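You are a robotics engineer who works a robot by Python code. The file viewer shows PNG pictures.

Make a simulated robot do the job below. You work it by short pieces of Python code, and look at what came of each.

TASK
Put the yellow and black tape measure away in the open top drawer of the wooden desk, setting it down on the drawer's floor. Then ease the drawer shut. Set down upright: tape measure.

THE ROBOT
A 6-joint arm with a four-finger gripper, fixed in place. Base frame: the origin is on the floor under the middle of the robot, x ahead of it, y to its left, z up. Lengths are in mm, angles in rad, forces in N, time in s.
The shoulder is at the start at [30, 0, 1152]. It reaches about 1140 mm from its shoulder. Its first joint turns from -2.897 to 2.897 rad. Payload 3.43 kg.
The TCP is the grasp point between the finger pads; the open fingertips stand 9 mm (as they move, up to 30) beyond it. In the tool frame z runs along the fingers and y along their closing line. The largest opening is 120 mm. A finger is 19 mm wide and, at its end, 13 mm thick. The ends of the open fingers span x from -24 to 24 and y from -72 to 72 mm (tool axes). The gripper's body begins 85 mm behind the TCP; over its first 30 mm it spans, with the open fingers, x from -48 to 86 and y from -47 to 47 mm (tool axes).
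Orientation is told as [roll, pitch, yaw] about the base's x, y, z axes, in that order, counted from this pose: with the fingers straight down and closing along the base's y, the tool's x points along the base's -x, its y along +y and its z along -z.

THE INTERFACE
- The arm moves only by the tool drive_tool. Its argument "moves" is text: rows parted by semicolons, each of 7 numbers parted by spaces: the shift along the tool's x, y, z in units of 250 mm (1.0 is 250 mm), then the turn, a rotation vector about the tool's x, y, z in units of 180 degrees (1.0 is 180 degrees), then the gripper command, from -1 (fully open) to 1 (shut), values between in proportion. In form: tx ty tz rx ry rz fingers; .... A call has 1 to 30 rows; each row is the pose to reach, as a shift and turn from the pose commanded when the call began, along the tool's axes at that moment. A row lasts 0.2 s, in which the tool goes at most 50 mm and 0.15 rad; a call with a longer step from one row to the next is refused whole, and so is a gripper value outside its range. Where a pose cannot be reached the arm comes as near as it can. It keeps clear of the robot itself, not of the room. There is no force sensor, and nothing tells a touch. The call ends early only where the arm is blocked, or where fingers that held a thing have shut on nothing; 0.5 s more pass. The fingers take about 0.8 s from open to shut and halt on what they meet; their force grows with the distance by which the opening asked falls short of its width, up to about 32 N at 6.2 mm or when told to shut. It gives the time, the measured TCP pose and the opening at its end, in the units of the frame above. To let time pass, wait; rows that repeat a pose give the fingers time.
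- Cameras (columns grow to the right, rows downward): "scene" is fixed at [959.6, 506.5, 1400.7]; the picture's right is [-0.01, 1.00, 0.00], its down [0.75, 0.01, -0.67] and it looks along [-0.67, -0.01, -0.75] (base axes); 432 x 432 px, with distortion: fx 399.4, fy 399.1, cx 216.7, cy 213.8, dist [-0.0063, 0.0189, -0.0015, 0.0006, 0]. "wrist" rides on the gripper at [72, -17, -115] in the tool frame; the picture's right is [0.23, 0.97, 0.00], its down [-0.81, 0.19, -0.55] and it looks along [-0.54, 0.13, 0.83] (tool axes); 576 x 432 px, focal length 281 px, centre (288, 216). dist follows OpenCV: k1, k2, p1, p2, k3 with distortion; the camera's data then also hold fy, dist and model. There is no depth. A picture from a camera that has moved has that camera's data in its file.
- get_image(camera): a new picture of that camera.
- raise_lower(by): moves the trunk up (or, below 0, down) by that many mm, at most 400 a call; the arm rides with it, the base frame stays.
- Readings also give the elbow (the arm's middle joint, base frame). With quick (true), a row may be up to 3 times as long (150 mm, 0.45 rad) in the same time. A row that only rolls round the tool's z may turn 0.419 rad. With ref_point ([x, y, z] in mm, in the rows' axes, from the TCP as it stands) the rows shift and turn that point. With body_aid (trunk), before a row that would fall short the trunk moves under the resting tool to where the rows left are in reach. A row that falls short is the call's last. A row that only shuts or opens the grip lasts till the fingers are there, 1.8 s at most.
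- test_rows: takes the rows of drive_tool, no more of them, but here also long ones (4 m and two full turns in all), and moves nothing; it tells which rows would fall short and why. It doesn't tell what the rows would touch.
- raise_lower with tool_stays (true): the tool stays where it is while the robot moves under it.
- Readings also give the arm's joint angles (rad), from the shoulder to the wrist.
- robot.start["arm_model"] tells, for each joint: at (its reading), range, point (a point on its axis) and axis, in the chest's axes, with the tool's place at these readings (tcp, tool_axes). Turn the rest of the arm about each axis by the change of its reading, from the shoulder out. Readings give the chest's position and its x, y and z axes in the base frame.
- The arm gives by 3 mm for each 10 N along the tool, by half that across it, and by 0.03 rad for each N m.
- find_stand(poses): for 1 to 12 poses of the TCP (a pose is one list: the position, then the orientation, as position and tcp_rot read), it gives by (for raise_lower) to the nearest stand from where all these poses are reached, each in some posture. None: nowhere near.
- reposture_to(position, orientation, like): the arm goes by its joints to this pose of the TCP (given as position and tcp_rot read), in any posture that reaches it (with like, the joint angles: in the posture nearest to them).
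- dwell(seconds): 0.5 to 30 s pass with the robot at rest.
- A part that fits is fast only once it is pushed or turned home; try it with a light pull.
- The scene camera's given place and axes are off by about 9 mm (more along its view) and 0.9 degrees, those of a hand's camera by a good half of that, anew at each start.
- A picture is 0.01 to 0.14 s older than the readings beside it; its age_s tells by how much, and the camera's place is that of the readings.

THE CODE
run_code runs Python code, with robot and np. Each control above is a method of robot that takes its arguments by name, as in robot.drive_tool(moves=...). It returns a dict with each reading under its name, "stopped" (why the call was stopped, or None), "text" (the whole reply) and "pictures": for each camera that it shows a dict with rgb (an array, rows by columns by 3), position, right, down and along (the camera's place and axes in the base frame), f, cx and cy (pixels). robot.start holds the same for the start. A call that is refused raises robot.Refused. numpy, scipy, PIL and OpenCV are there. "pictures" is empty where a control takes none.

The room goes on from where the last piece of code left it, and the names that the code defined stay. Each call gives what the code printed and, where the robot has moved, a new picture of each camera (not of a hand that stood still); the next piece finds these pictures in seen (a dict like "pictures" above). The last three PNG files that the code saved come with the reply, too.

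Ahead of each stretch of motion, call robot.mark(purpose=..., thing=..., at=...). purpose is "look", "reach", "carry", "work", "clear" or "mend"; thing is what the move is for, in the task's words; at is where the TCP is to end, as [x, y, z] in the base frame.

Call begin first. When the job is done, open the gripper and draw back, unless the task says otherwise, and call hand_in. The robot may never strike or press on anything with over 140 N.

Request:
begin()

```text
The code runs in /workdir/runs/start0.
t: 0.0
position: [78.9, 653.0, 939.8]
tcp_rot: [-0.002, 0.0, 0.0]
finger_gap: 119.5
joint angles: [-1.497, 0.738, 0.0, 2.361, 0.0, 1.567, 1.497]
elbow: [50.7, 279.8, 1461.7]
trunk travel left (down, up): [-139.0, 401.0]
chest position: [-0.2, 4.9, 1151.7]
chest axes: [[1.0, 0.0, -0.0006], [0.0, 1.0, -0.0038], [0.0006, 0.0038, 1.0]]
at 0 s; pictures: scene, wrist
```

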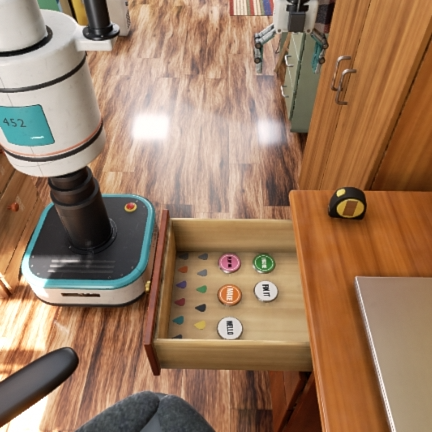

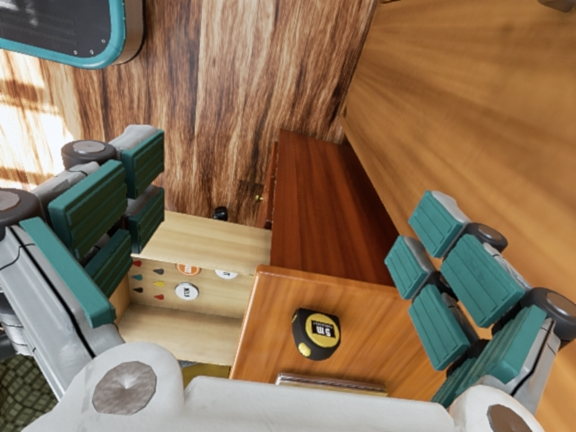

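```python
from PIL import Image
import cv2
s=robot.start
for k,v in s.items():
    if k not in('pictures',): print(k,':',v)
for c,p in s['pictures'].items():
    print(c,{k:v for k,v in p.items() if k!='rgb'})
def up(p,name,box=None,sc=3):
    im=Image.fromarray(p['rgb'])
    if box: im=im.crop(box)
    im.resize((int(im.width*sc),int(im.height*sc)),Image.BICUBIC).save(name)
up(s['pictures']['scene'],'a.png',None,3)
up(s['pictures']['wrist'],'b.png',None,2.5)
```

```text
stopped : None
text : t: 0.0
position: [78.9, 653.0, 939.8]
tcp_rot: [-0.002, 0.0, 0.0]
finger_gap: 119.5
joint angles: [-1.497, 0.738, 0.0, 2.361, 0.0, 1.567, 1.497]
elbow: [50.7, 279.8, 1461.7]
trunk travel left (down, up): [-139.0, 401.0]
chest position: [-0.2, 4.9, 1151.7]
chest axes: [[1.0, 0.0, -0.0006], [0.0, 1.0, -0.0038], [0.0006, 0.0038, 1.0]]
t : 0.0
position : [78.9, 653.0, 939.8]
tcp_rot : [-0.002, 0.0, 0.0]
finger_gap : 119.5
joint angles : [-1.497, 0.738, 0.0, 2.361, 0.0, 1.567, 1.497]
elbow : [50.7, 279.8, 1461.7]
trunk travel left (down, up) : [-139.0, 401.0]
chest position : [-0.2, 4.9, 1151.7]
chest axes : [[1.0, 0.0, -0.0006], [0.0, 1.0, -0.0038], [0.0006, 0.0038, 1.0]]
arm_model : {'at': [-1.49679, 0.7388, 0.0, 2.36091, 0.00017, 1.568, 1.49679], 'range': [[-2.86234, 2.86234], [-0.90757, 1.46608], [0.0, 0.0], [0.48869, 2.9147], [-2.86234, 2.86234], [-2.00713, 2.00713], [-3.00197, 3.00197]], 'point': [[29.4, -3.7, -174.3], [29.3, -4.4, 0.7], [35.5, 79.0, 93.3], [49.8, 273.7, 309.4], [70.0, 544.3, 37.6], [77.4, 644.0, 38.0], [77.4, 644.5, -27.0]], 'axis': [[0.0006, 0.0038, -1.0], [0.0, 0.0, 0.0], [0.0, 0.0, 0.0], [0.0, 0.0, 0.0], [0.0739, 0.9973, 0.0039], [-0.9973, 0.0739, -0.0002], [0.0007, 0.0067, -1.0]], 'slides': [False, False, False, False, False, False, False], 'tcp': [77.5, 645.7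, -205.0], 'tool_axes': [[-1.0, -0.0001, -0.0007], [-0.0001, 1.0, 0.0067], [0.0007, 0.0067, -1.0]]}
scene {'position': array([ 959.6,  506.5, 1400.7]), 'right': array([-0.0135,  0.9999,  0.    ]), 'down': array([ 0.7451,  0.0101, -0.6668]), 'along': array([-0.6668, -0.009 , -0.7452]), 'f': 399.4, 'cx': 216.7, 'cy': 213.8, 'fy': 399.1, 'dist': array([-0.0063,  0.0189, -0.0015,  0.0006,  0.    ]), 'model': 'radial', 'age_s': 0.142}
wrist {'position': array([   5.8,  636.3, 1054.5]), 'right': array([-0.2299,  0.9732, -0.0023]), 'down': array([0.8107, 0.1928, 0.5529]), 'along': array([ 0.5385,  0.1253, -0.8333]), 'f': 281.2, 'cx': 288.0, 'cy': 216.0, 'age_s': 0.135}
at 0 s; pictures: a.png, b.png
```

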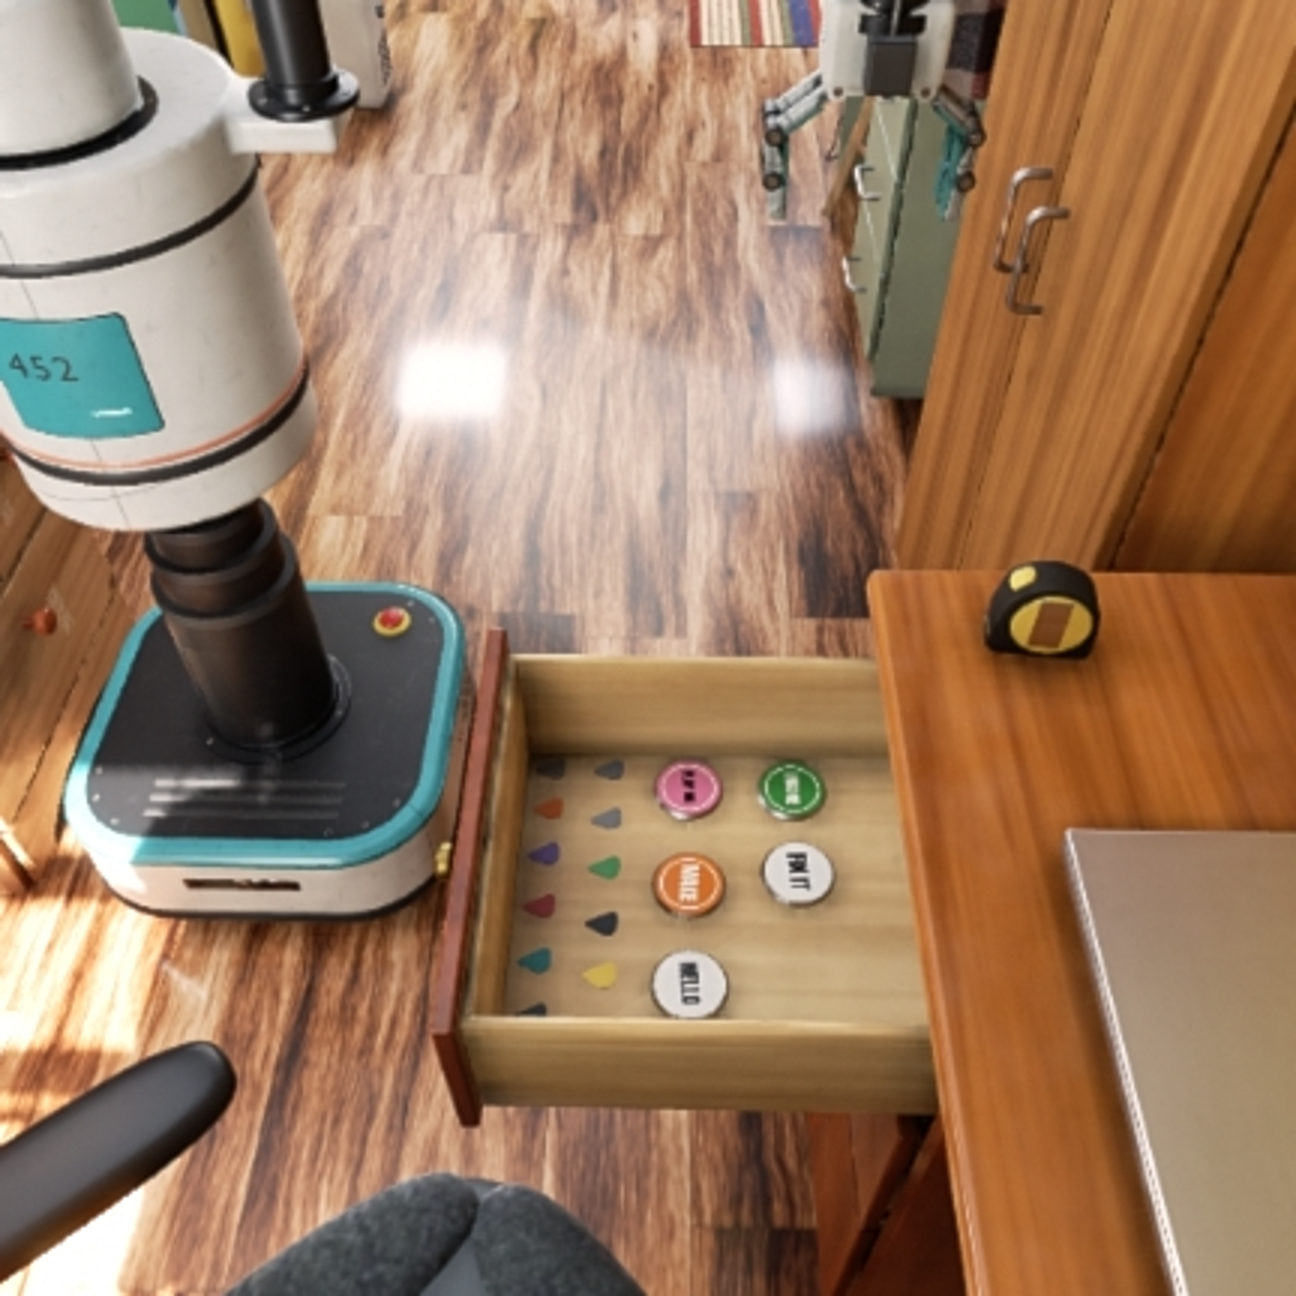

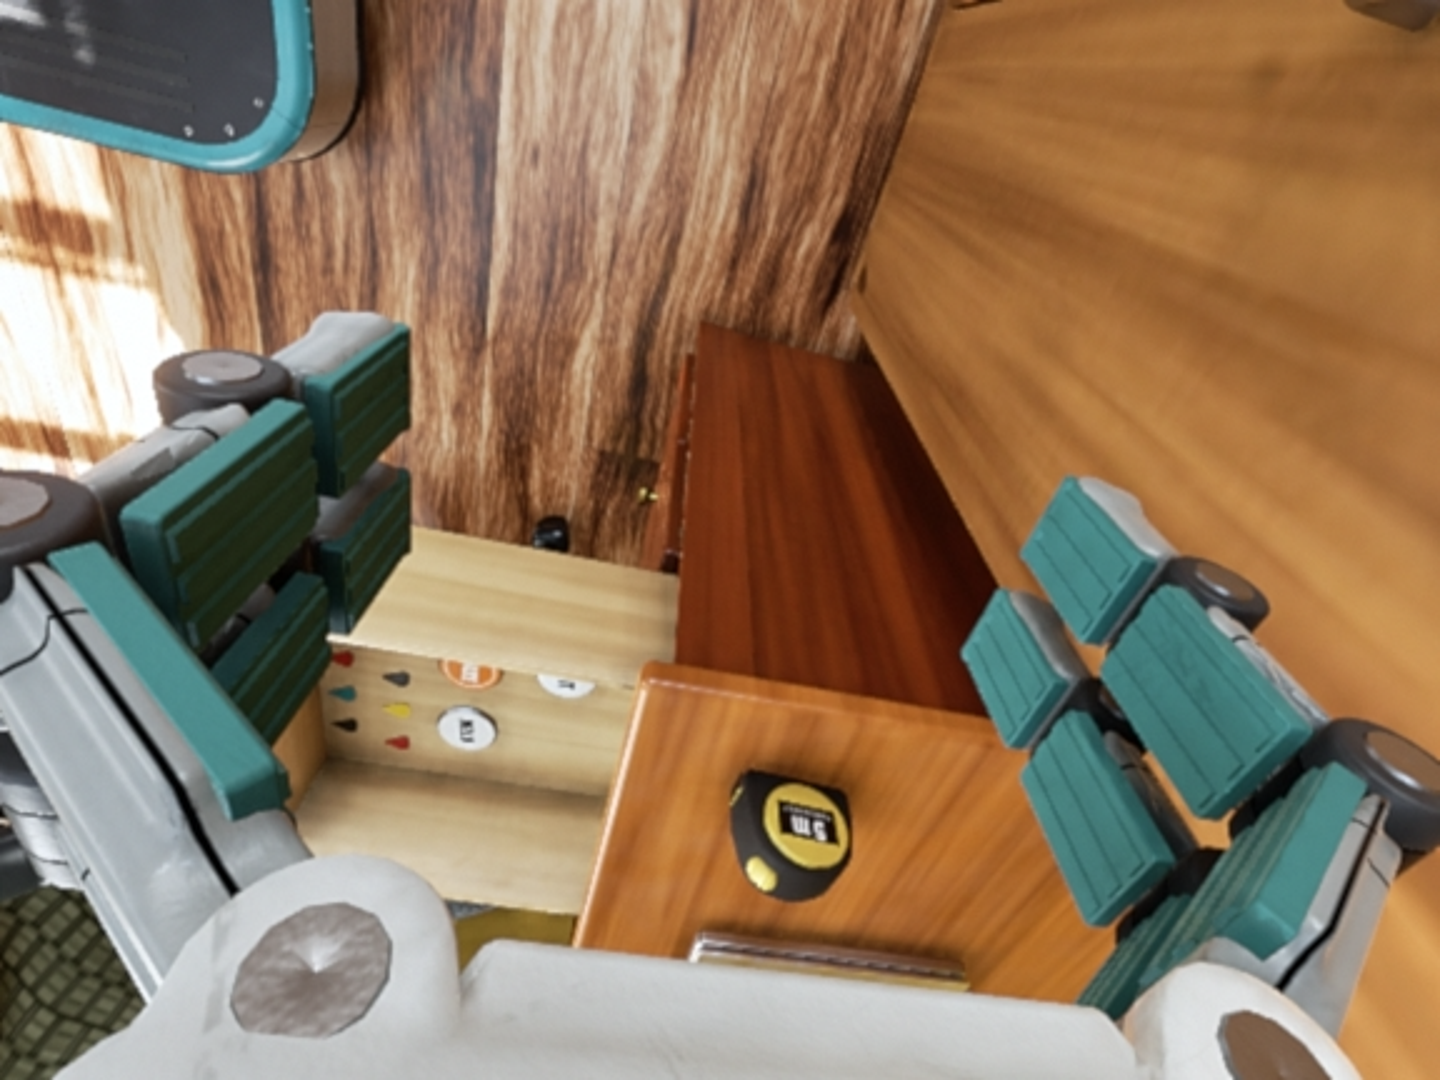

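```python
S0=s['pictures']['scene'];W0=s['pictures']['wrist']
def ray(p,u,v):
    if 'dist' in p:
        K=np.array([[p['f'],0,p['cx']],[0,p['fy'],p['cy']],[0,0,1]])
        x,y=cv2.undistortPoints(np.array([[[u,v]]],float),K,np.array(p['dist']))[0,0]
    else: x,y=(u-p['cx'])/p['f'],(v-p['cy'])/p['f']
    d=np.array(p['along'])+x*np.array(p['right'])+y*np.array(p['down'])
    return np.array(p['position'],float),d/np.linalg.norm(d)
def onz(p,u,v,z):
    o,d=ray(p,u,v);return o+d*(z-o[2])/d[2]
def onax(p,u,v,ax,val):
    o,d=ray(p,u,v);return o+d*(val-o[ax])/d[ax]
def tri(*obs):
    A=np.zeros((3,3));b=np.zeros(3);R=[]
    for p,u,v in obs:
        o,d=ray(p,u,v);M=np.eye(3)-np.outer(d,d);A+=M;b+=M@o;R.append((o,M))
    X=np.linalg.solve(A,b)
    return X.round(1),[round(float(np.linalg.norm(M@(X-o))),1) for o,M in R]
def proj(p,X):
    d=np.array(X,float)-p['position'];z=d@p['along'];x=d@p['right']/z;y=d@p['down']/z
    if 'dist' in p:
        k1,k2,p1,p2,k3=p['dist'];r=x*x+y*y;f=1+k1*r+k2*r*r
        x,y=x*f+2*p1*x*y+p2*(r+2*x*x),y*f+p1*(r+2*y*y)+2*p2*x*y
    return np.array([p['cx']+p['f']*x,p['cy']+p.get('fy',p['f'])*y])
def T(a,b): return tri((S0,a[0]/3-.5,a[1]/3-.5),(W0,b[0]/2.5-.5,b[1]/2.5-.5))
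print('desk corner',T((873,574),(646,668)))
print('hello',T((690,984),(467,728)))
print('yellow pick',T((600,974),(398,711)))
print('teal pick',T((536,961),(344,693)))
print('red pick',T((541,906),(343,659)))
print('grey pick',T((602,923),(398,679)))
print('yellow button',T((1022,577),(761,874)))
print('laptop corner',T((1068,830),(698,937)))
up(S0,'a.png',(310,170,390,240),12)
up(W0,'b.png',(270,290,360,380),11)
```

```text
desk corner (array([302.8, 663.8, 748.4]), [4.2, 4.2])
hello (array([567.2, 523.8, 595.1]), [5.1, 5.1])
yellow pick (array([559.5, 459.3, 594. ]), [4.5, 4.5])
teal pick (array([548.5, 411.3, 592.2]), [5.2, 5.2])
red pick (array([503.8, 412.4, 592.9]), [4.3, 4.3])
grey pick (array([517.8, 459.3, 593. ]), [4.2, 4.2])
yellow button (array([378.2, 749.3, 821.1]), [1.9, 1.9])
laptop corner (array([551. , 751.5, 772.8]), [5.9, 5.9])
at 0 s; pictures: a.png, b.png
```

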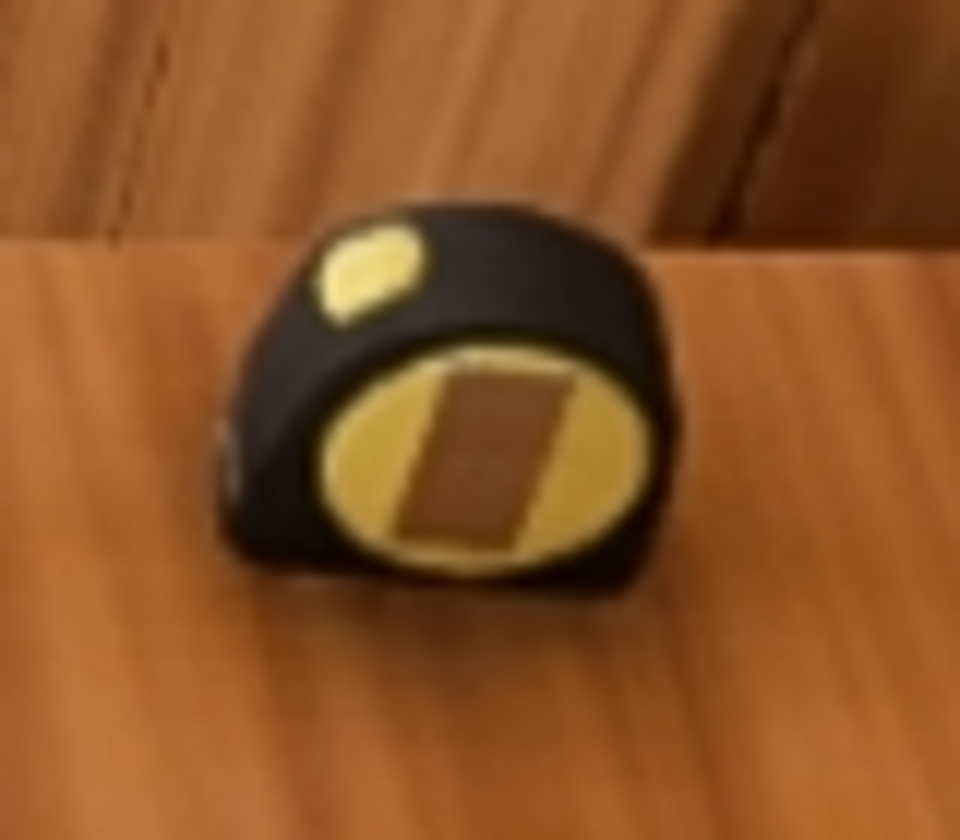

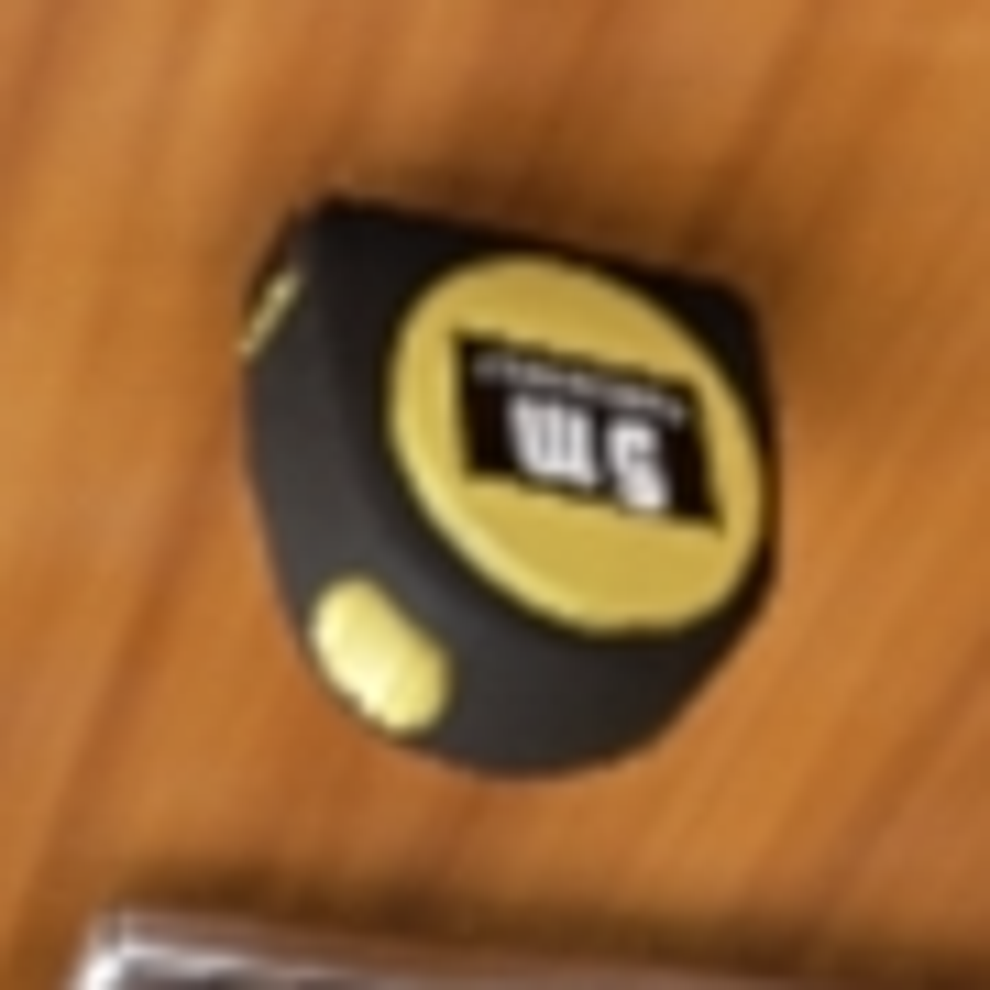

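```python
np.set_printoptions(precision=1,suppress=True)
def Sz(u,v,z): return onz(S0,u/3-.5,v/3-.5,z)
def Wz(u,v,z): return onz(W0,u/2.5-.5,v/2.5-.5,z)
for n,(u,v) in dict(pink=(688,789),green=(791,789),orange=(689,884),fixit=(797,873),hello=(690,984),helloR=(728,984),fixitB=(797,905),fixitR=(833,873),floor_nearL=(530,755),floor_nearR=(888,757)).items(): print(n,Sz(u,v,594))
print('far floor edge W',Wz(326,757,593),Wz(606,796,593))
print('hello W',Wz(467,728,594),'fixit W',Wz(566,680,594))
for z in (690,700,710,720,730):
    print(z,'near top S',Sz(515,657,z),Sz(875,660,z),'W',Wz(335,637,z),Wz(636,686,z),'far top S',Sz(465,1020,z),Sz(928,1026,z),'W',Wz(450,900,z),Wz(578,912,z))
print('desk edge',Sz(872,580,750),Sz(968,1290,750),Wz(644,668,750),Wz(574,945,750))
print('desk side',Sz(880,571,750),Sz(1290,574,750),Wz(650,663,750),Wz(985,716,750))
print('tape S', onz(S0,310+235/12-.5,170+560/12-.5,750),onz(S0,310+635/12-.5,170+598/12-.5,750))
print('tape W', onz(W0,270+320/11-.5,290+195/11-.5,750),onz(W0,270+750/11-.5,290+285/11-.5,750))
for z in (720,730,740): print('front',Sz(488,630,z),Sz(506,630,z),Sz(432,1035,z),Sz(455,1035,z))
print('wardrobe',Sz(897,568,0),Wz(858,293,0),Wz(950,0,0),Wz(700,322,0))
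```

```text
pink [397.3 528.6 594. ]
green [396.1 612.5 594. ]
orange [485.4 528.7 594. ]
fixit [474.7 612.1 594. ]
hello [567.6 528.8 594. ]
helloR [567.2 556.2 594. ]
fixitB [502.4 610.2 594. ]
fixitR [474.3 639.9 594. ]
floor_nearL [364.7 397.  594. ]
floor_nearR [362.8 695.3 594. ]
far floor edge W [644.5 383.6 593. ] [640.5 662.3 593. ]
hello W [568.  518.5 594. ] fixit W [482.6 603.5 594. ]
690 near top S [340.1 390.5 690. ] [339.4 673.7 690. ] W [379.2 451.7 690. ] [377.5 660.1 690. ] far top S [640.2 386.1 690. ] [640.1 673.3 690. ] W [695.3 535.7 690. ] [687.9 655.6 690. ]
700 near top S [348.8 392.1 700. ] [348.1 671.3 700. ] W [369.  456.8 700. ] [367.3 659.5 700. ] far top S [644.7 387.8 700. ] [644.6 671.  700. ] W [676.4 538.5 700. ] [669.2 655.1 700. ]
710 near top S [357.5 393.8 710. ] [356.9 669.  710. ] W [358.7 461.9 710. ] [357.1 658.8 710. ] far top S [649.2 389.5 710. ] [649.1 668.6 710. ] W [657.5 541.3 710. ] [650.5 654.5 710. ]
720 near top S [366.2 395.4 720. ] [365.6 666.6 720. ] W [348.5 466.9 720. ] [346.9 658.2 720. ] far top S [653.7 391.2 720. ] [653.6 666.3 720. ] W [638.6 544.  720. ] [631.8 654.  720. ]
730 near top S [374.9 397.  730. ] [374.3 664.3 730. ] W [338.2 472.  730. ] [336.7 657.5 730. ] far top S [658.2 392.9 730. ] [658.1 663.9 730. ] W [619.7 546.8 730. ] [613.1 653.5 730. ]
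desk edge [310.6 666.2 750. ] [802.7 659.8 750. ] [300.6 658.4 750. ] [627.6 655.3 750. ]
desk side [300.7 673.5 750. ] [300.3 987.5 750. ] [295.8 661.1 750. ] [291.5 871.6 750. ]
tape S [381.1 743.1 750. ] [389.4 813.4 750. ]
tape W [374.9 740.8 750. ] [380.1 810.6 750. ]
front [338.9 372.1 720. ] [338.7 386.  720. ] [663.2 372.8 720. ] [663.  386.4 720. ]
front [348.  374.1 730. ] [347.8 387.8 730. ] [667.6 374.8 730. ] [667.4 388.2 730. ]
front [357.1 376.1 740. ] [357.  389.5 740. ] [672.  376.7 740. ] [671.8 389.9 740. ]
wardrobe [-466.1  894.9    0. ] [218.4 888.9   0. ] [-128.5  882.     0. ] [312.6 673.8   0. ]
at 0 s; pictures: none, as the robot has not moved
```

```python
from scipy.spatial.transform import Rotation as Ro, Slerp
R0=np.diag([-1.,1,-1])
def Rm(rpy): return Ro.from_euler('xyz',rpy).as_matrix()@R0
def rpy(R): return Ro.from_matrix(R@R0.T).as_euler('xyz')
def ori(yaw,tilt): return Ro.from_euler('z',yaw,degrees=True).as_matrix()@R0@Ro.from_euler('y',-tilt,degrees=True).as_matrix()
def gcmd(gap): return float(np.clip(1-2*gap/120,-1,1))
cmd=dict(p=np.array(s['position'],float),R=Rm(s['tcp_rot']),g=-1.)
def rows_of(poses):
    out=[]
    for p,R,g in poses:
        t=cmd['R'].T@(np.array(p)-cmd['p'])/250
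        r=Ro.from_matrix(cmd['R'].T@R).as_rotvec()/np.pi
        out.append(' '.join('%.5f'%v for v in (*t,*r,g)))
    return '; '.join(out)
def prof(n,ramp=.3):
    t=(np.arange(n)+.5)/n
    v=np.minimum(1,np.minimum(t,1-t)/ramp);v=np.sin(v*np.pi/2)
    return np.cumsum(v)/v.sum()
def line(p,R,g,n,ramp=.3):
    sl=Slerp([0,1],Ro.from_matrix([cmd['R'],R]))
    return [(cmd['p']+(np.array(p)-cmd['p'])*u,sl(min(u,1)).as_matrix(),cmd['g']+(g-cmd['g'])*min(u,1)) for u in prof(n,ramp)]
def steps(poses):
    P=[cmd['p']]+[q[0] for q in poses];Rr=[cmd['R']]+[q[1] for q in poses]
    return max(np.linalg.norm(np.diff(P,axis=0),axis=1)),max(Ro.from_matrix(a.T@b).magnitude() for a,b in zip(Rr,Rr[1:]))
def go(poses):
    r=robot.drive_tool(moves=rows_of(poses))
    cmd.update(p=np.array(poses[-1][0],float),R=poses[-1][1],g=poses[-1][2])
    print(r['text']);print('stopped',r['stopped'],'| cmd',cmd['p'],rpy(cmd['R']).round(3).tolist())
    return r
P=line([383,757,900],ori(84.5,12),gcmd(80),14)
print(steps(P))
t=robot.test_rows(moves=rows_of(P));print(t['text'])
print(robot.find_stand(poses=[[383,777,800,*rpy(ori(84.5,12))],[575,610,635,*rpy(ori(90,12))],[503,320,660,*rpy(ori(90,40))],[503,640,660,*rpy(ori(90,40))]])['text'])
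```

```text
(np.float64(29.502494731092067), 0.13546897890691)
every row is in reach
by: None
at 0 s; pictures: scene, wrist
```

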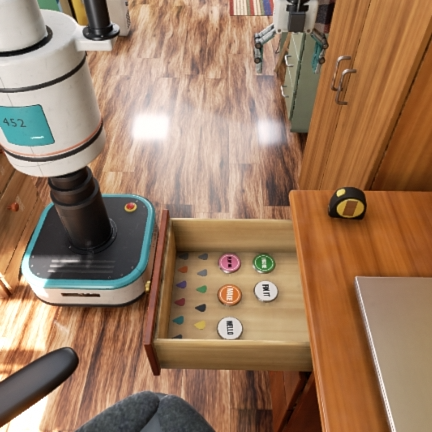

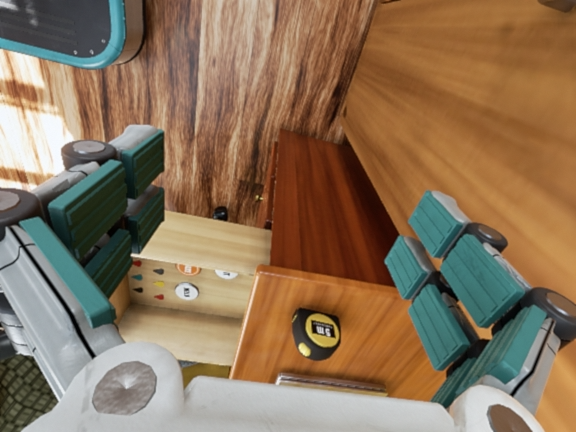

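```python
def fs(p,R): return robot.find_stand(poses=[[*map(float,p),*map(float,rpy(R))]])['text']
def tr(poses): return robot.test_rows(moves=rows_of(poses))['text']
for p,y,t in [([383,777,800],84.5,12),([575,610,635],90,12),([575,610,635],90,0),([503,320,660],90,40),([503,320,660],90,25),([503,320,660],90,12),([503,320,690],60,30),([503,640,660],90,40),([503,640,660],90,25)]:
    print(p,y,t,fs(p,ori(y,t)),'|',tr([P[-1],(p,ori(y,t),0)]))
```

```text
[383, 777, 800] 84.5 12 by: -100.0 | every row is in reach
[575, 610, 635] 90 12 by: -100.0 | would fall short: row 2 (row 2: joint 2 at its end (1 is at the shoulder); short by 60.0 mm and 0.017 rad; the last pose is in reach with the trunk moved by -50.0 mm; with body_aid the robot looks for a place from which the rows are in reach)
[575, 610, 635] 90 0 by: -100.0 | would fall short: row 2 (row 2: joint 2 at its end (1 is at the shoulder); short by 92.0 mm and 0.07 rad; the last pose is in reach with the trunk moved by -100.0 mm; with body_aid the robot looks for a place from which the rows are in reach)
[503, 320, 660] 90 40 by: None | would fall short: row 2 (row 2: joint 3 at its end (1 is at the shoulder); short by 193.0 mm and 0.192 rad; no clear posture reaches the last pose from here; it does with the tool turned by [-0.367, 0.279, 0.244] rad about the base axes; with body_aid the robot looks for a place from which the rows are in reach)
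[503, 320, 660] 90 25 by: None | would fall short: row 2 (row 2: joint 3 at its end (1 is at the shoulder); short by 148.0 mm and 0.07 rad; no clear posture reaches the last pose from here; it does with the tool turned by [-0.367, 0.332, 0.157] rad about the base axes; with body_aid the robot looks for a place from which the rows are in reach)
[503, 320, 660] 90 12 by: -100.0 | would fall short: row 2 (row 2: joint 3 at its end (1 is at the shoulder); short by 92.0 mm and 0.035 rad; the last pose is in reach with the trunk moved by -100.0 mm; with body_aid the robot looks for a place from which the rows are in reach)
[503, 320, 690] 60 30 by: None | would fall short: row 2 (row 2: joint 3 at its end (1 is at the shoulder); short by 173.0 mm and 0.192 rad; no clear posture reaches the last pose from here; it does with the tool turned by [-0.157, 0.454, 0.192] rad about the base axes; with body_aid the robot looks for a place from which the rows are in reach)
[503, 640, 660] 90 40 by: -100.0 | would fall short: row 2 (row 2: joint 2 at its end (1 is at the shoulder); short by 4.0 mm and 0.0 rad; another posture of the arm reaches the last pose; with body_aid the robot looks for a place from which the rows are in reach)
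[503, 640, 660] 90 25 by: -100.0 | every row is in reach
at 0 s; pictures: scene, wrist
```

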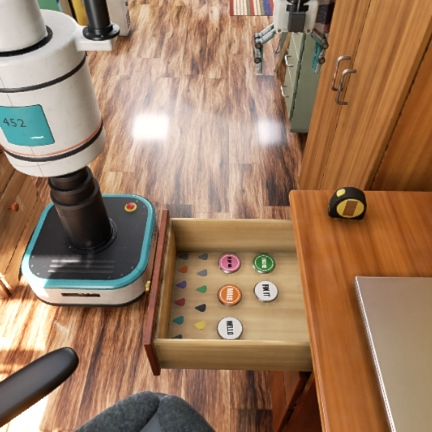

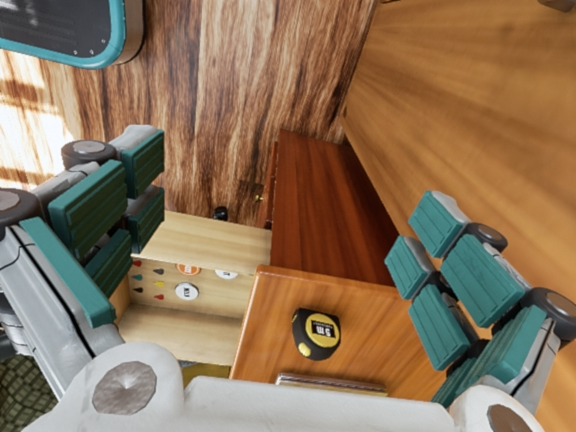

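```python
robot.mark(purpose="reach",thing="yellow and black tape measure",at=[383,777,800])
r=go(P)
```

```text
t: 3.9
position: [383.5, 756.1, 902.2]
tcp_rot: [0.0, -0.212, 1.472]
finger_gap: 79.5
joint angles: [-1.114, 1.056, 0.0, 2.157, 0.075, 1.37, -0.367]
elbow: [186.0, 327.1, 1356.7]
joints allow a turn about the tool's z of: [3.316, -2.618]
trunk travel left (down, up): [-139.0, 401.0]
chest position: [2.0, 5.5, 1151.7]
chest axes: [[1.0, 0.0, -0.0021], [0.0, 1.0, -0.0041], [0.0021, 0.0041, 1.0]]
stopped None | cmd [383. 757. 900.] [-0.0, -0.209, 1.475]
at 4 s; pictures: scene, wrist
```

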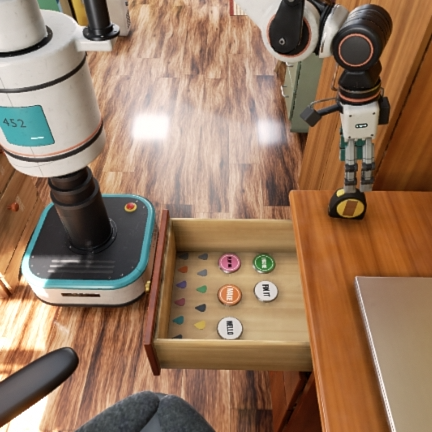

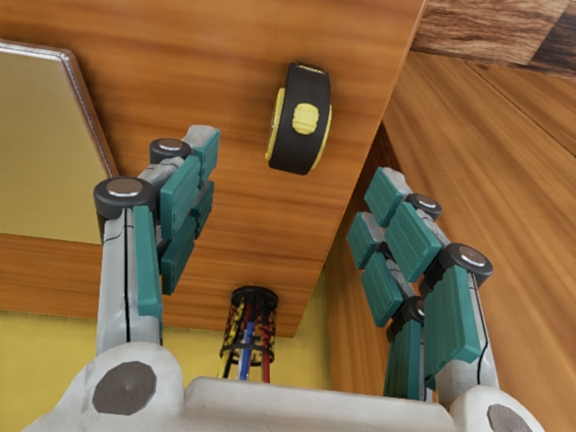

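```python
S1=seen['scene'];W1=seen['wrist']
print({k:np.array(v).tolist() for k,v in W1.items() if k!='rgb'})
up(W1,'a.png',(240,50,360,190),8)
up(S1,'b.png',(280,60,420,240),6)
up(W1,'c.png',None,2.5)
```

```text
{'position': [390.5, 659.8, 999.9], 'right': [-0.9904, -0.129, -0.0492], 'down': [-0.1255, 0.6925, 0.7105], 'along': [-0.0575, 0.7098, -0.702], 'f': 281.2, 'cx': 288.0, 'cy': 216.0, 'age_s': 0.122}
at 4 s; pictures: a.png, b.png, c.png
```

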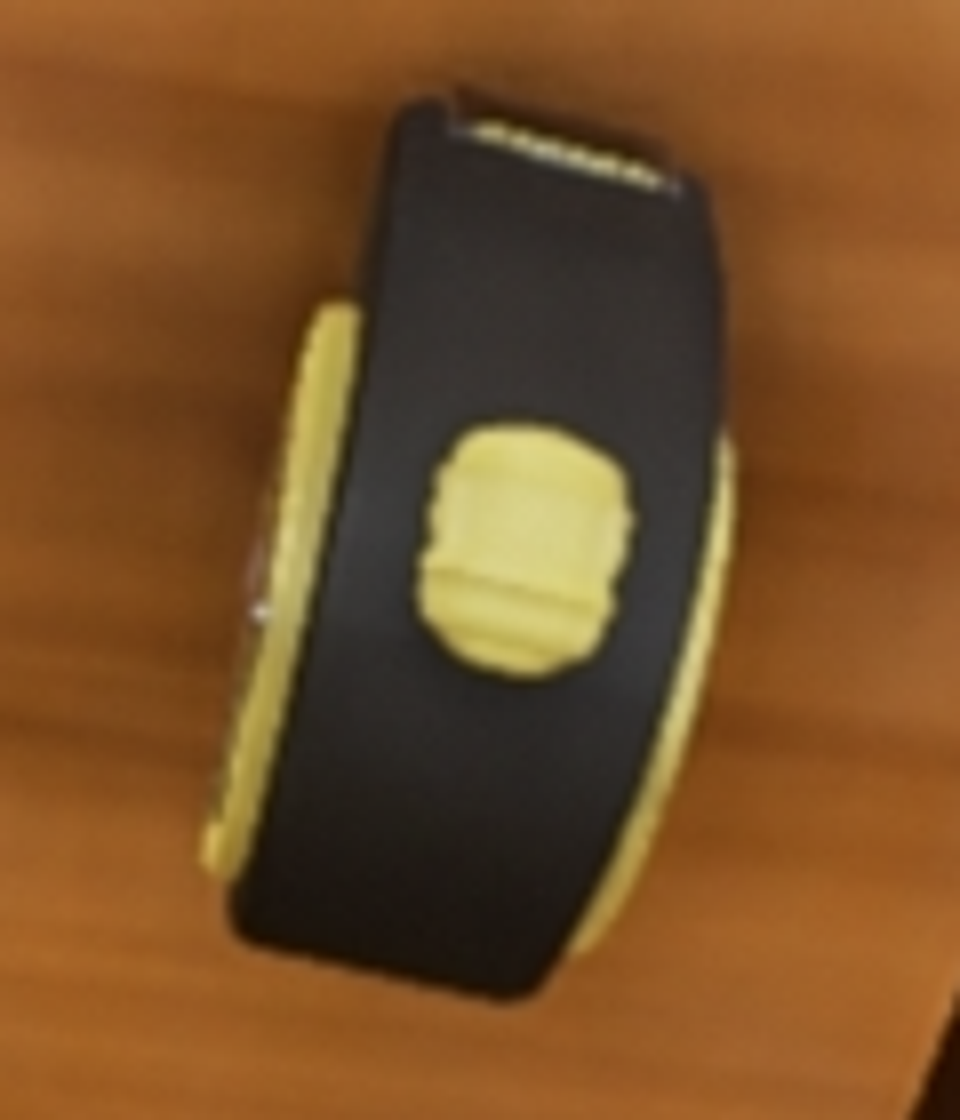

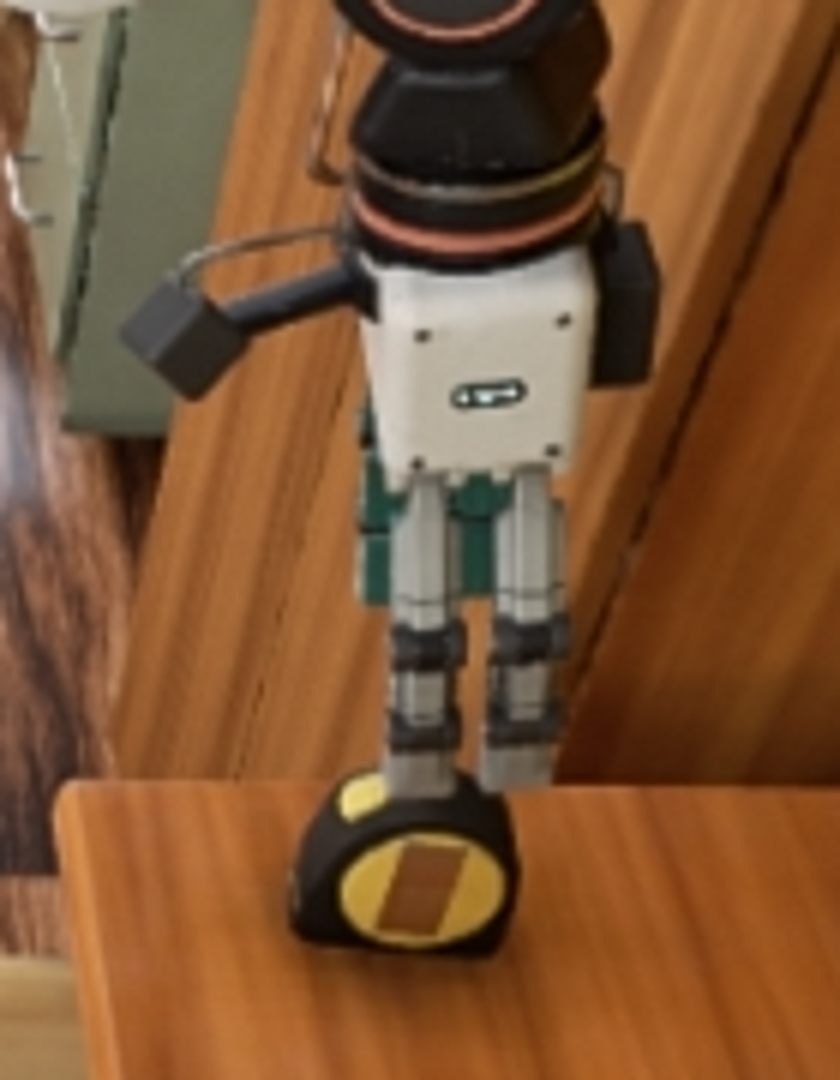

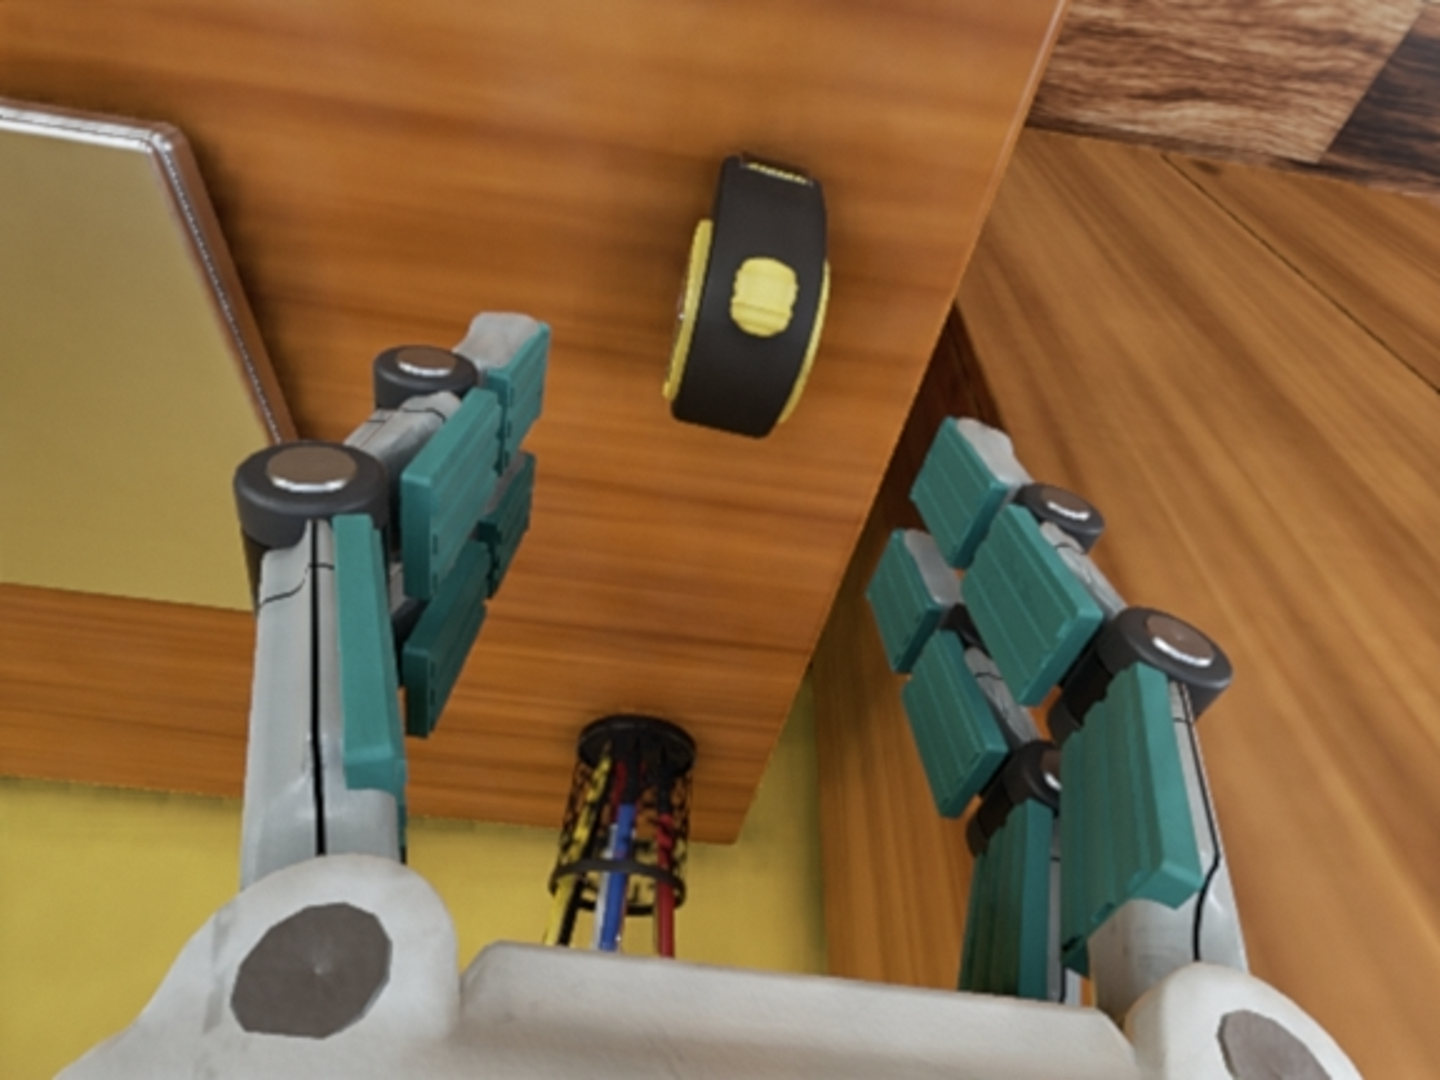

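```python
from scipy.optimize import least_squares
views={'S':(S0,None),'W0':(W0,(np.array(s['position']),Rm(s['tcp_rot']))),'W1':(W1,(np.array(r['position']),Rm(r['tcp_rot'])))}
def px(u,v,sc,ox=0,oy=0): return (ox+u/sc-.5,oy+v/sc-.5)
pts={
'button':{'S':px(371,272,12,310,170),'W0':px(380,655,11,270,290),'W1':px(527,550,8,240,50)},
'hook':{'W0':px(270,315,11,270,290),'W1':px(568,155,8,240,50),'S':px(229,462,12,310,170)},
'lap':{'S':px(1072,832,3),'W0':px(105,970,11,270,290),'W1':px(158,145,2.5)},
'deskc':{'S':px(875,576,3),'W0':px(649,672,2.5)},
'hello':{'S':px(690,984,3),'W0':px(467,728,2.5)},
'ypick':{'S':px(600,974,3),'W0':px(398,711,2.5)},
'tpick':{'S':px(536,961,3),'W0':px(344,693,2.5)},
'rpick':{'S':px(541,906,3),'W0':px(343,659,2.5)},
'gpick':{'S':px(602,923,3),'W0':px(398,679,2.5)},
}
fing=[]
for x,L,Rr in [(24,(407,325),(1069,477)),(5,(408,428),(1020,553)),(-5,(409,472),(1000,589)),(-24,(410,550),(961,655))]:
    fing+= [('W0',x,-59.75,0,px(*L,2.5)),('W0',x,59.75,0,px(*Rr,2.5))]
for x,L,Rr in [(24,(549,328),(948,418)),(5,(541,410),(909,476)),(-5,(533,457),(895,531)),(-24,(527,530),(866,592))]:
    fing+= [('W1',x,-39.75,1,px(*L,2.5)),('W1',x,39.75,1,px(*Rr,2.5))]
def corr(p,tool,x):
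    q=dict(p)
    if tool is None: dR=Ro.from_rotvec(x[3:6]).as_matrix();dp=x[:3]
    else: dR=Ro.from_rotvec(tool[1]@x[9:12]).as_matrix();dp=tool[1]@x[6:9]
    q['position']=np.array(p['position'])+dp
    for k in('right','down','along'): q[k]=dR@np.array(p[k])
    return q
def BA():
    names=list(pts)
    X0=[tri(*[(views[v][0],*uv) for v,uv in pts[n].items()])[0] for n in names]
    def res(x):
        C={v:corr(*views[v],x) for v in views}
        e=list(x[:3]/6)+list(x[3:6]/.01)+list(x[6:9]/3.5)+list(x[9:12]/.006)+[(x[12]-9)/1,(x[13]-22)/8]
        for i,n in enumerate(names):
            for v,uv in pts[n].items(): e+=list((proj(C[v],x[14+3*i:17+3*i])-uv)/.8)
        for v,a,b,k,uv in fing:
            tp,tR=views[v][1];e+=list((proj(C[v],tp+tR@[a,b,x[12+k]])-uv)/2.5)
        return np.array(e)
    x0=np.r_[np.zeros(12),9,22,np.ravel(X0)]
    o=least_squares(res,x0,x_scale='jac',loss='soft_l1');x=o.x
    print('scene',x[:3],np.degrees(x[3:6]).round(2).tolist(),'wrist',x[6:9],np.degrees(x[9:12]).round(2).tolist(),'tips',x[12:14],'cost',o.cost)
    C={v:corr(*views[v],x) for v in views}
    for i,n in enumerate(names): print(n,x[14+3*i:17+3*i],{v:(proj(C[v],x[14+3*i:17+3*i])-uv).round(1).tolist() for v,uv in pts[n].items()})
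    print('fing',(res(x)[-2*len(fing):]*2.5).round(1))
    return x,C
xb,C=BA()
for z in (750,755,760,765):
    print(z,'S',onz(C['S'],*px(235,560,12,310,170),z),onz(C['S'],*px(635,598,12,310,170),z),'W0',onz(C['W0'],*px(320,195,11,270,290),z),onz(C['W0'],*px(750,285,11,270,290),z),'W1',onz(C['W1'],*px(410,98,8,240,50),z),onz(C['W1'],*px(705,178,8,240,50),z))
    print('  side edge',onz(C['S'],*px(1200,573,3),z),onz(C['W0'],*px(900,701,2.5),z),onz(C['W1'],*px(1025,125,2.5),z),onz(C['W1'],*px(740,840,2.5),z))
```

```text
scene [-0.3 -1.8 -1.8] [0.03, 0.06, 0.13] wrist [-2.2 -1.9  7.1] [-0.32, -0.76, -0.53] tips [ 8.4 22.9] cost 11.530514544713771
button [377.9 749.2 821.5] {'S': [0.4, -0.1], 'W0': [0.0, 0.0], 'W1': [0.0, -0.1]}
hook [377.  735.3 772.9] {'W0': [0.2, -0.0], 'W1': [-0.0, -0.2], 'S': [0.3, -0.2]}
lap [554.8 753.4 778.9] {'S': [-0.7, 0.2], 'W0': [1.1, 0.5], 'W1': [0.1, -0.1]}
deskc [306.1 664.5 750. ] {'S': [-0.6, 0.0], 'W0': [0.3, 0.1]}
hello [569.9 526.1 599.7] {'S': [-0.2, -0.0], 'W0': [0.2, 0.0]}
ypick [562.7 462.1 598.5] {'S': [0.1, 0.0], 'W0': [-0.1, -0.0]}
tpick [552.3 414.4 596.7] {'S': [-0.1, -0.0], 'W0': [0.1, 0.0]}
rpick [507.8 415.4 597. ] {'S': [0.2, 0.1], 'W0': [-0.2, -0.1]}
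gpick [521.3 461.9 597.3] {'S': [0.3, 0.1], 'W0': [-0.2, -0.1]}
fing [ 1.5 -0.8 -1.  -1.   1.3 -0.9 -0.4  0.6  0.9  0.6 -1.4  1.2  0.6  1.5
 -1.1  0.5 -0.1 -3.2 -1.2 -1.3 -0.9  0.8 -0.2  7.2  0.4 -0.7 -1.5  0.1
 -0.4 -0.3 -1.7  1.5]
750 S [380.6 739.9 750. ] [388.6 810.2 750. ] W0 [378.2 743.4 750. ] [383.2 813.2 750. ] W1 [391.8 740.1 750. ] [361.2 742.9 750. ]
  side edge [298.9 915.5 750. ] [293.7 816.4 750. ] [303.9 717.8 750. ] [ 299.6 1294.3  750. ]
755 S [385.  738.1 755. ] [393.  807.8 755. ] W0 [371.9 741.6 755. ] [376.9 810.2 755. ] W1 [391.9 738.5 755. ] [361.9 741.2 755. ]
  side edge [304.  912.3 755. ] [288.9 813.3 755. ] [305.7 716.6 755. ] [ 301.5 1281.3  755. ]
760 S [389.5 736.3 760. ] [397.4 805.5 760. ] W0 [365.7 739.8 760. ] [370.6 807.2 760. ] W1 [391.9 736.9 760. ] [362.5 739.6 760. ]
  side edge [309.1 909.1 760. ] [284.1 810.3 760. ] [307.5 715.5 760. ] [ 303.4 1268.4  760. ]
765 S [393.9 734.5 765. ] [401.8 803.1 765. ] W0 [359.5 737.9 765. ] [364.3 804.2 765. ] W1 [391.9 735.4 765. ] [363.2 738.  765. ]
  side edge [314.2 906.  765. ] [279.3 807.2 765. ] [309.4 714.4 765. ] [ 305.3 1255.4  765. ]
at 4 s; pictures: none, as the robot has not moved
```

```python
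fing=[f for i,f in enumerate(fing) if i not in (11,)]
xb,C=BA()
for CC in (C,{k:v[0] for k,v in views.items()}):
    print('disc +x',onax(CC['S'],*px(485,460,12,310,170),0,399),'disc -x',onax(CC['W0'],*px(578,440,11,270,290),0,364))
    print('W1 mid',onz(CC['W1'],*px(527,550,8,240,50),821),onz(CC['W1'],*px(385,972,8,240,50),818),onz(CC['W1'],*px(568,155,8,240,50),773))
    print('W1 sides',onz(CC['W1'],*px(248,600,8,240,50),818),onz(CC['W1'],*px(716,660,8,240,50),818),onz(CC['W1'],*px(735,470,8,240,50),805))
    print('top S',onax(CC['S'],*px(480,203,12,310,170),0,368),'top W0',onax(CC['W0'],*px(540,778,11,270,290),0,394))
```

```text
scene [-0.2 -1.8 -1.7] [0.03, 0.05, 0.13] wrist [-2.1 -1.9  7.1] [-0.29, -0.78, -0.55] tips [ 8.5 22.6] cost 9.413414770670453
button [377.9 749.2 821.4] {'S': [0.4, -0.1], 'W0': [-0.0, -0.0], 'W1': [0.0, -0.1]}
hook [377.1 735.3 772.9] {'W0': [0.2, -0.0], 'W1': [-0.0, -0.2], 'S': [0.3, -0.2]}
lap [554.9 753.5 778.9] {'S': [-0.6, 0.2], 'W0': [1.1, 0.6], 'W1': [0.1, -0.1]}
deskc [306.2 664.4 750. ] {'S': [-0.6, 0.0], 'W0': [0.3, 0.1]}
hello [570.1 526.  599.9] {'S': [-0.1, -0.0], 'W0': [0.2, 0.0]}
ypick [563.  462.  598.7] {'S': [0.1, 0.0], 'W0': [-0.1, -0.0]}
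tpick [552.5 414.4 596.9] {'S': [-0.1, -0.0], 'W0': [0.1, 0.0]}
rpick [508.  415.4 597.2] {'S': [0.2, 0.1], 'W0': [-0.2, -0.1]}
gpick [521.5 461.9 597.5] {'S': [0.3, 0.1], 'W0': [-0.2, -0.1]}
fing [ 1.6 -0.8 -1.  -0.8  1.3 -0.9 -0.5  0.7  1.   0.5 -1.4  1.4  0.7  1.4
 -1.1  0.6 -0.1 -3.  -1.  -0.8 -1.   1.1  0.3 -0.3 -1.3  0.6 -0.5  0.
 -1.6  1.9]
disc +x [399.  769.5 797. ] disc -x [364.  774.7 795. ]
W1 mid [377.9 749.5 821. ] [383.3 795.7 818. ] [377.1 735.3 773. ]
W1 sides [400.  759.2 818. ] [360.  758.1 818. ] [360.3 747.4 805. ]
top S [368.  767.4 828. ] top W0 [394.  775.7 825.8]
disc +x [399.  772.9 796.5] disc -x [364.  773.5 793.5]
W1 mid [376.4 746.4 821. ] [382.5 793.4 818. ] [375.5 730.8 773. ]
W1 sides [399.3 756.1 818. ] [358.  755.4 818. ] [358.3 744.1 805. ]
top S [368.  770.8 827.7] top W0 [394.  774.2 824.8]
at 4 s; pictures: none, as the robot has not moved
```

```python
robot.mark(purpose="reach",thing="yellow and black tape measure",at=[380,769,806])
Rg=ori(84.5,12);pg=np.array([379.5,770,804])
P=line(pg,Rg,gcmd(68),7,.45)+[(pg,Rg,gcmd(56)),(pg,Rg,1.)]
r2=go(P)
```

```text
t: 6.8
position: [377.9, 767.9, 807.2]
tcp_rot: [0.0, -0.214, 1.472]
finger_gap: 31.8
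joint angles: [-1.124, 1.229, 0.0, 2.255, 0.073, 1.365, -0.354]
elbow: [198.5, 354.7, 1289.2]
joints allow a turn about the tool's z of: [3.316, -2.618]
trunk travel left (down, up): [-139.0, 401.0]
chest position: [2.1, 5.9, 1151.7]
chest axes: [[1.0, 0.0, -0.0021], [0.0, 1.0, -0.0044], [0.0021, 0.0044, 1.0]]
stopped None | cmd [379.5 770.  804. ] [-0.0, -0.209, 1.475]
at 7 s; pictures: scene, wrist
```

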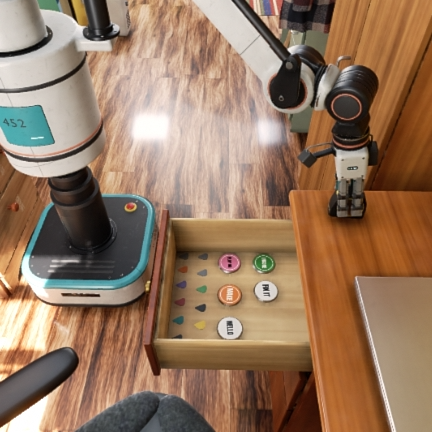

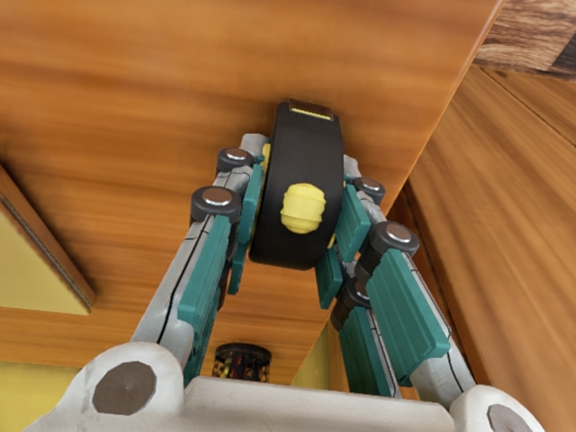

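```python
S2=seen['scene'];W2=seen['wrist']
up(W2,'a.png',(180,80,430,330),4)
up(S2,'b.png',(290,130,400,240),9)
views['W2']=(W2,(np.array(r2['position']),Rm(r2['tcp_rot'])))
C['W2']=corr(*views['W2'],xb)
for X in ([377.9,749.2,821.4],[377.1,735.3,772.9]): print((proj(C['W2'],X)+.5-[180,80])*4)
```

```text
[472.  522.9]
[508.8 144.1]
at 7 s; pictures: a.png, b.png
```

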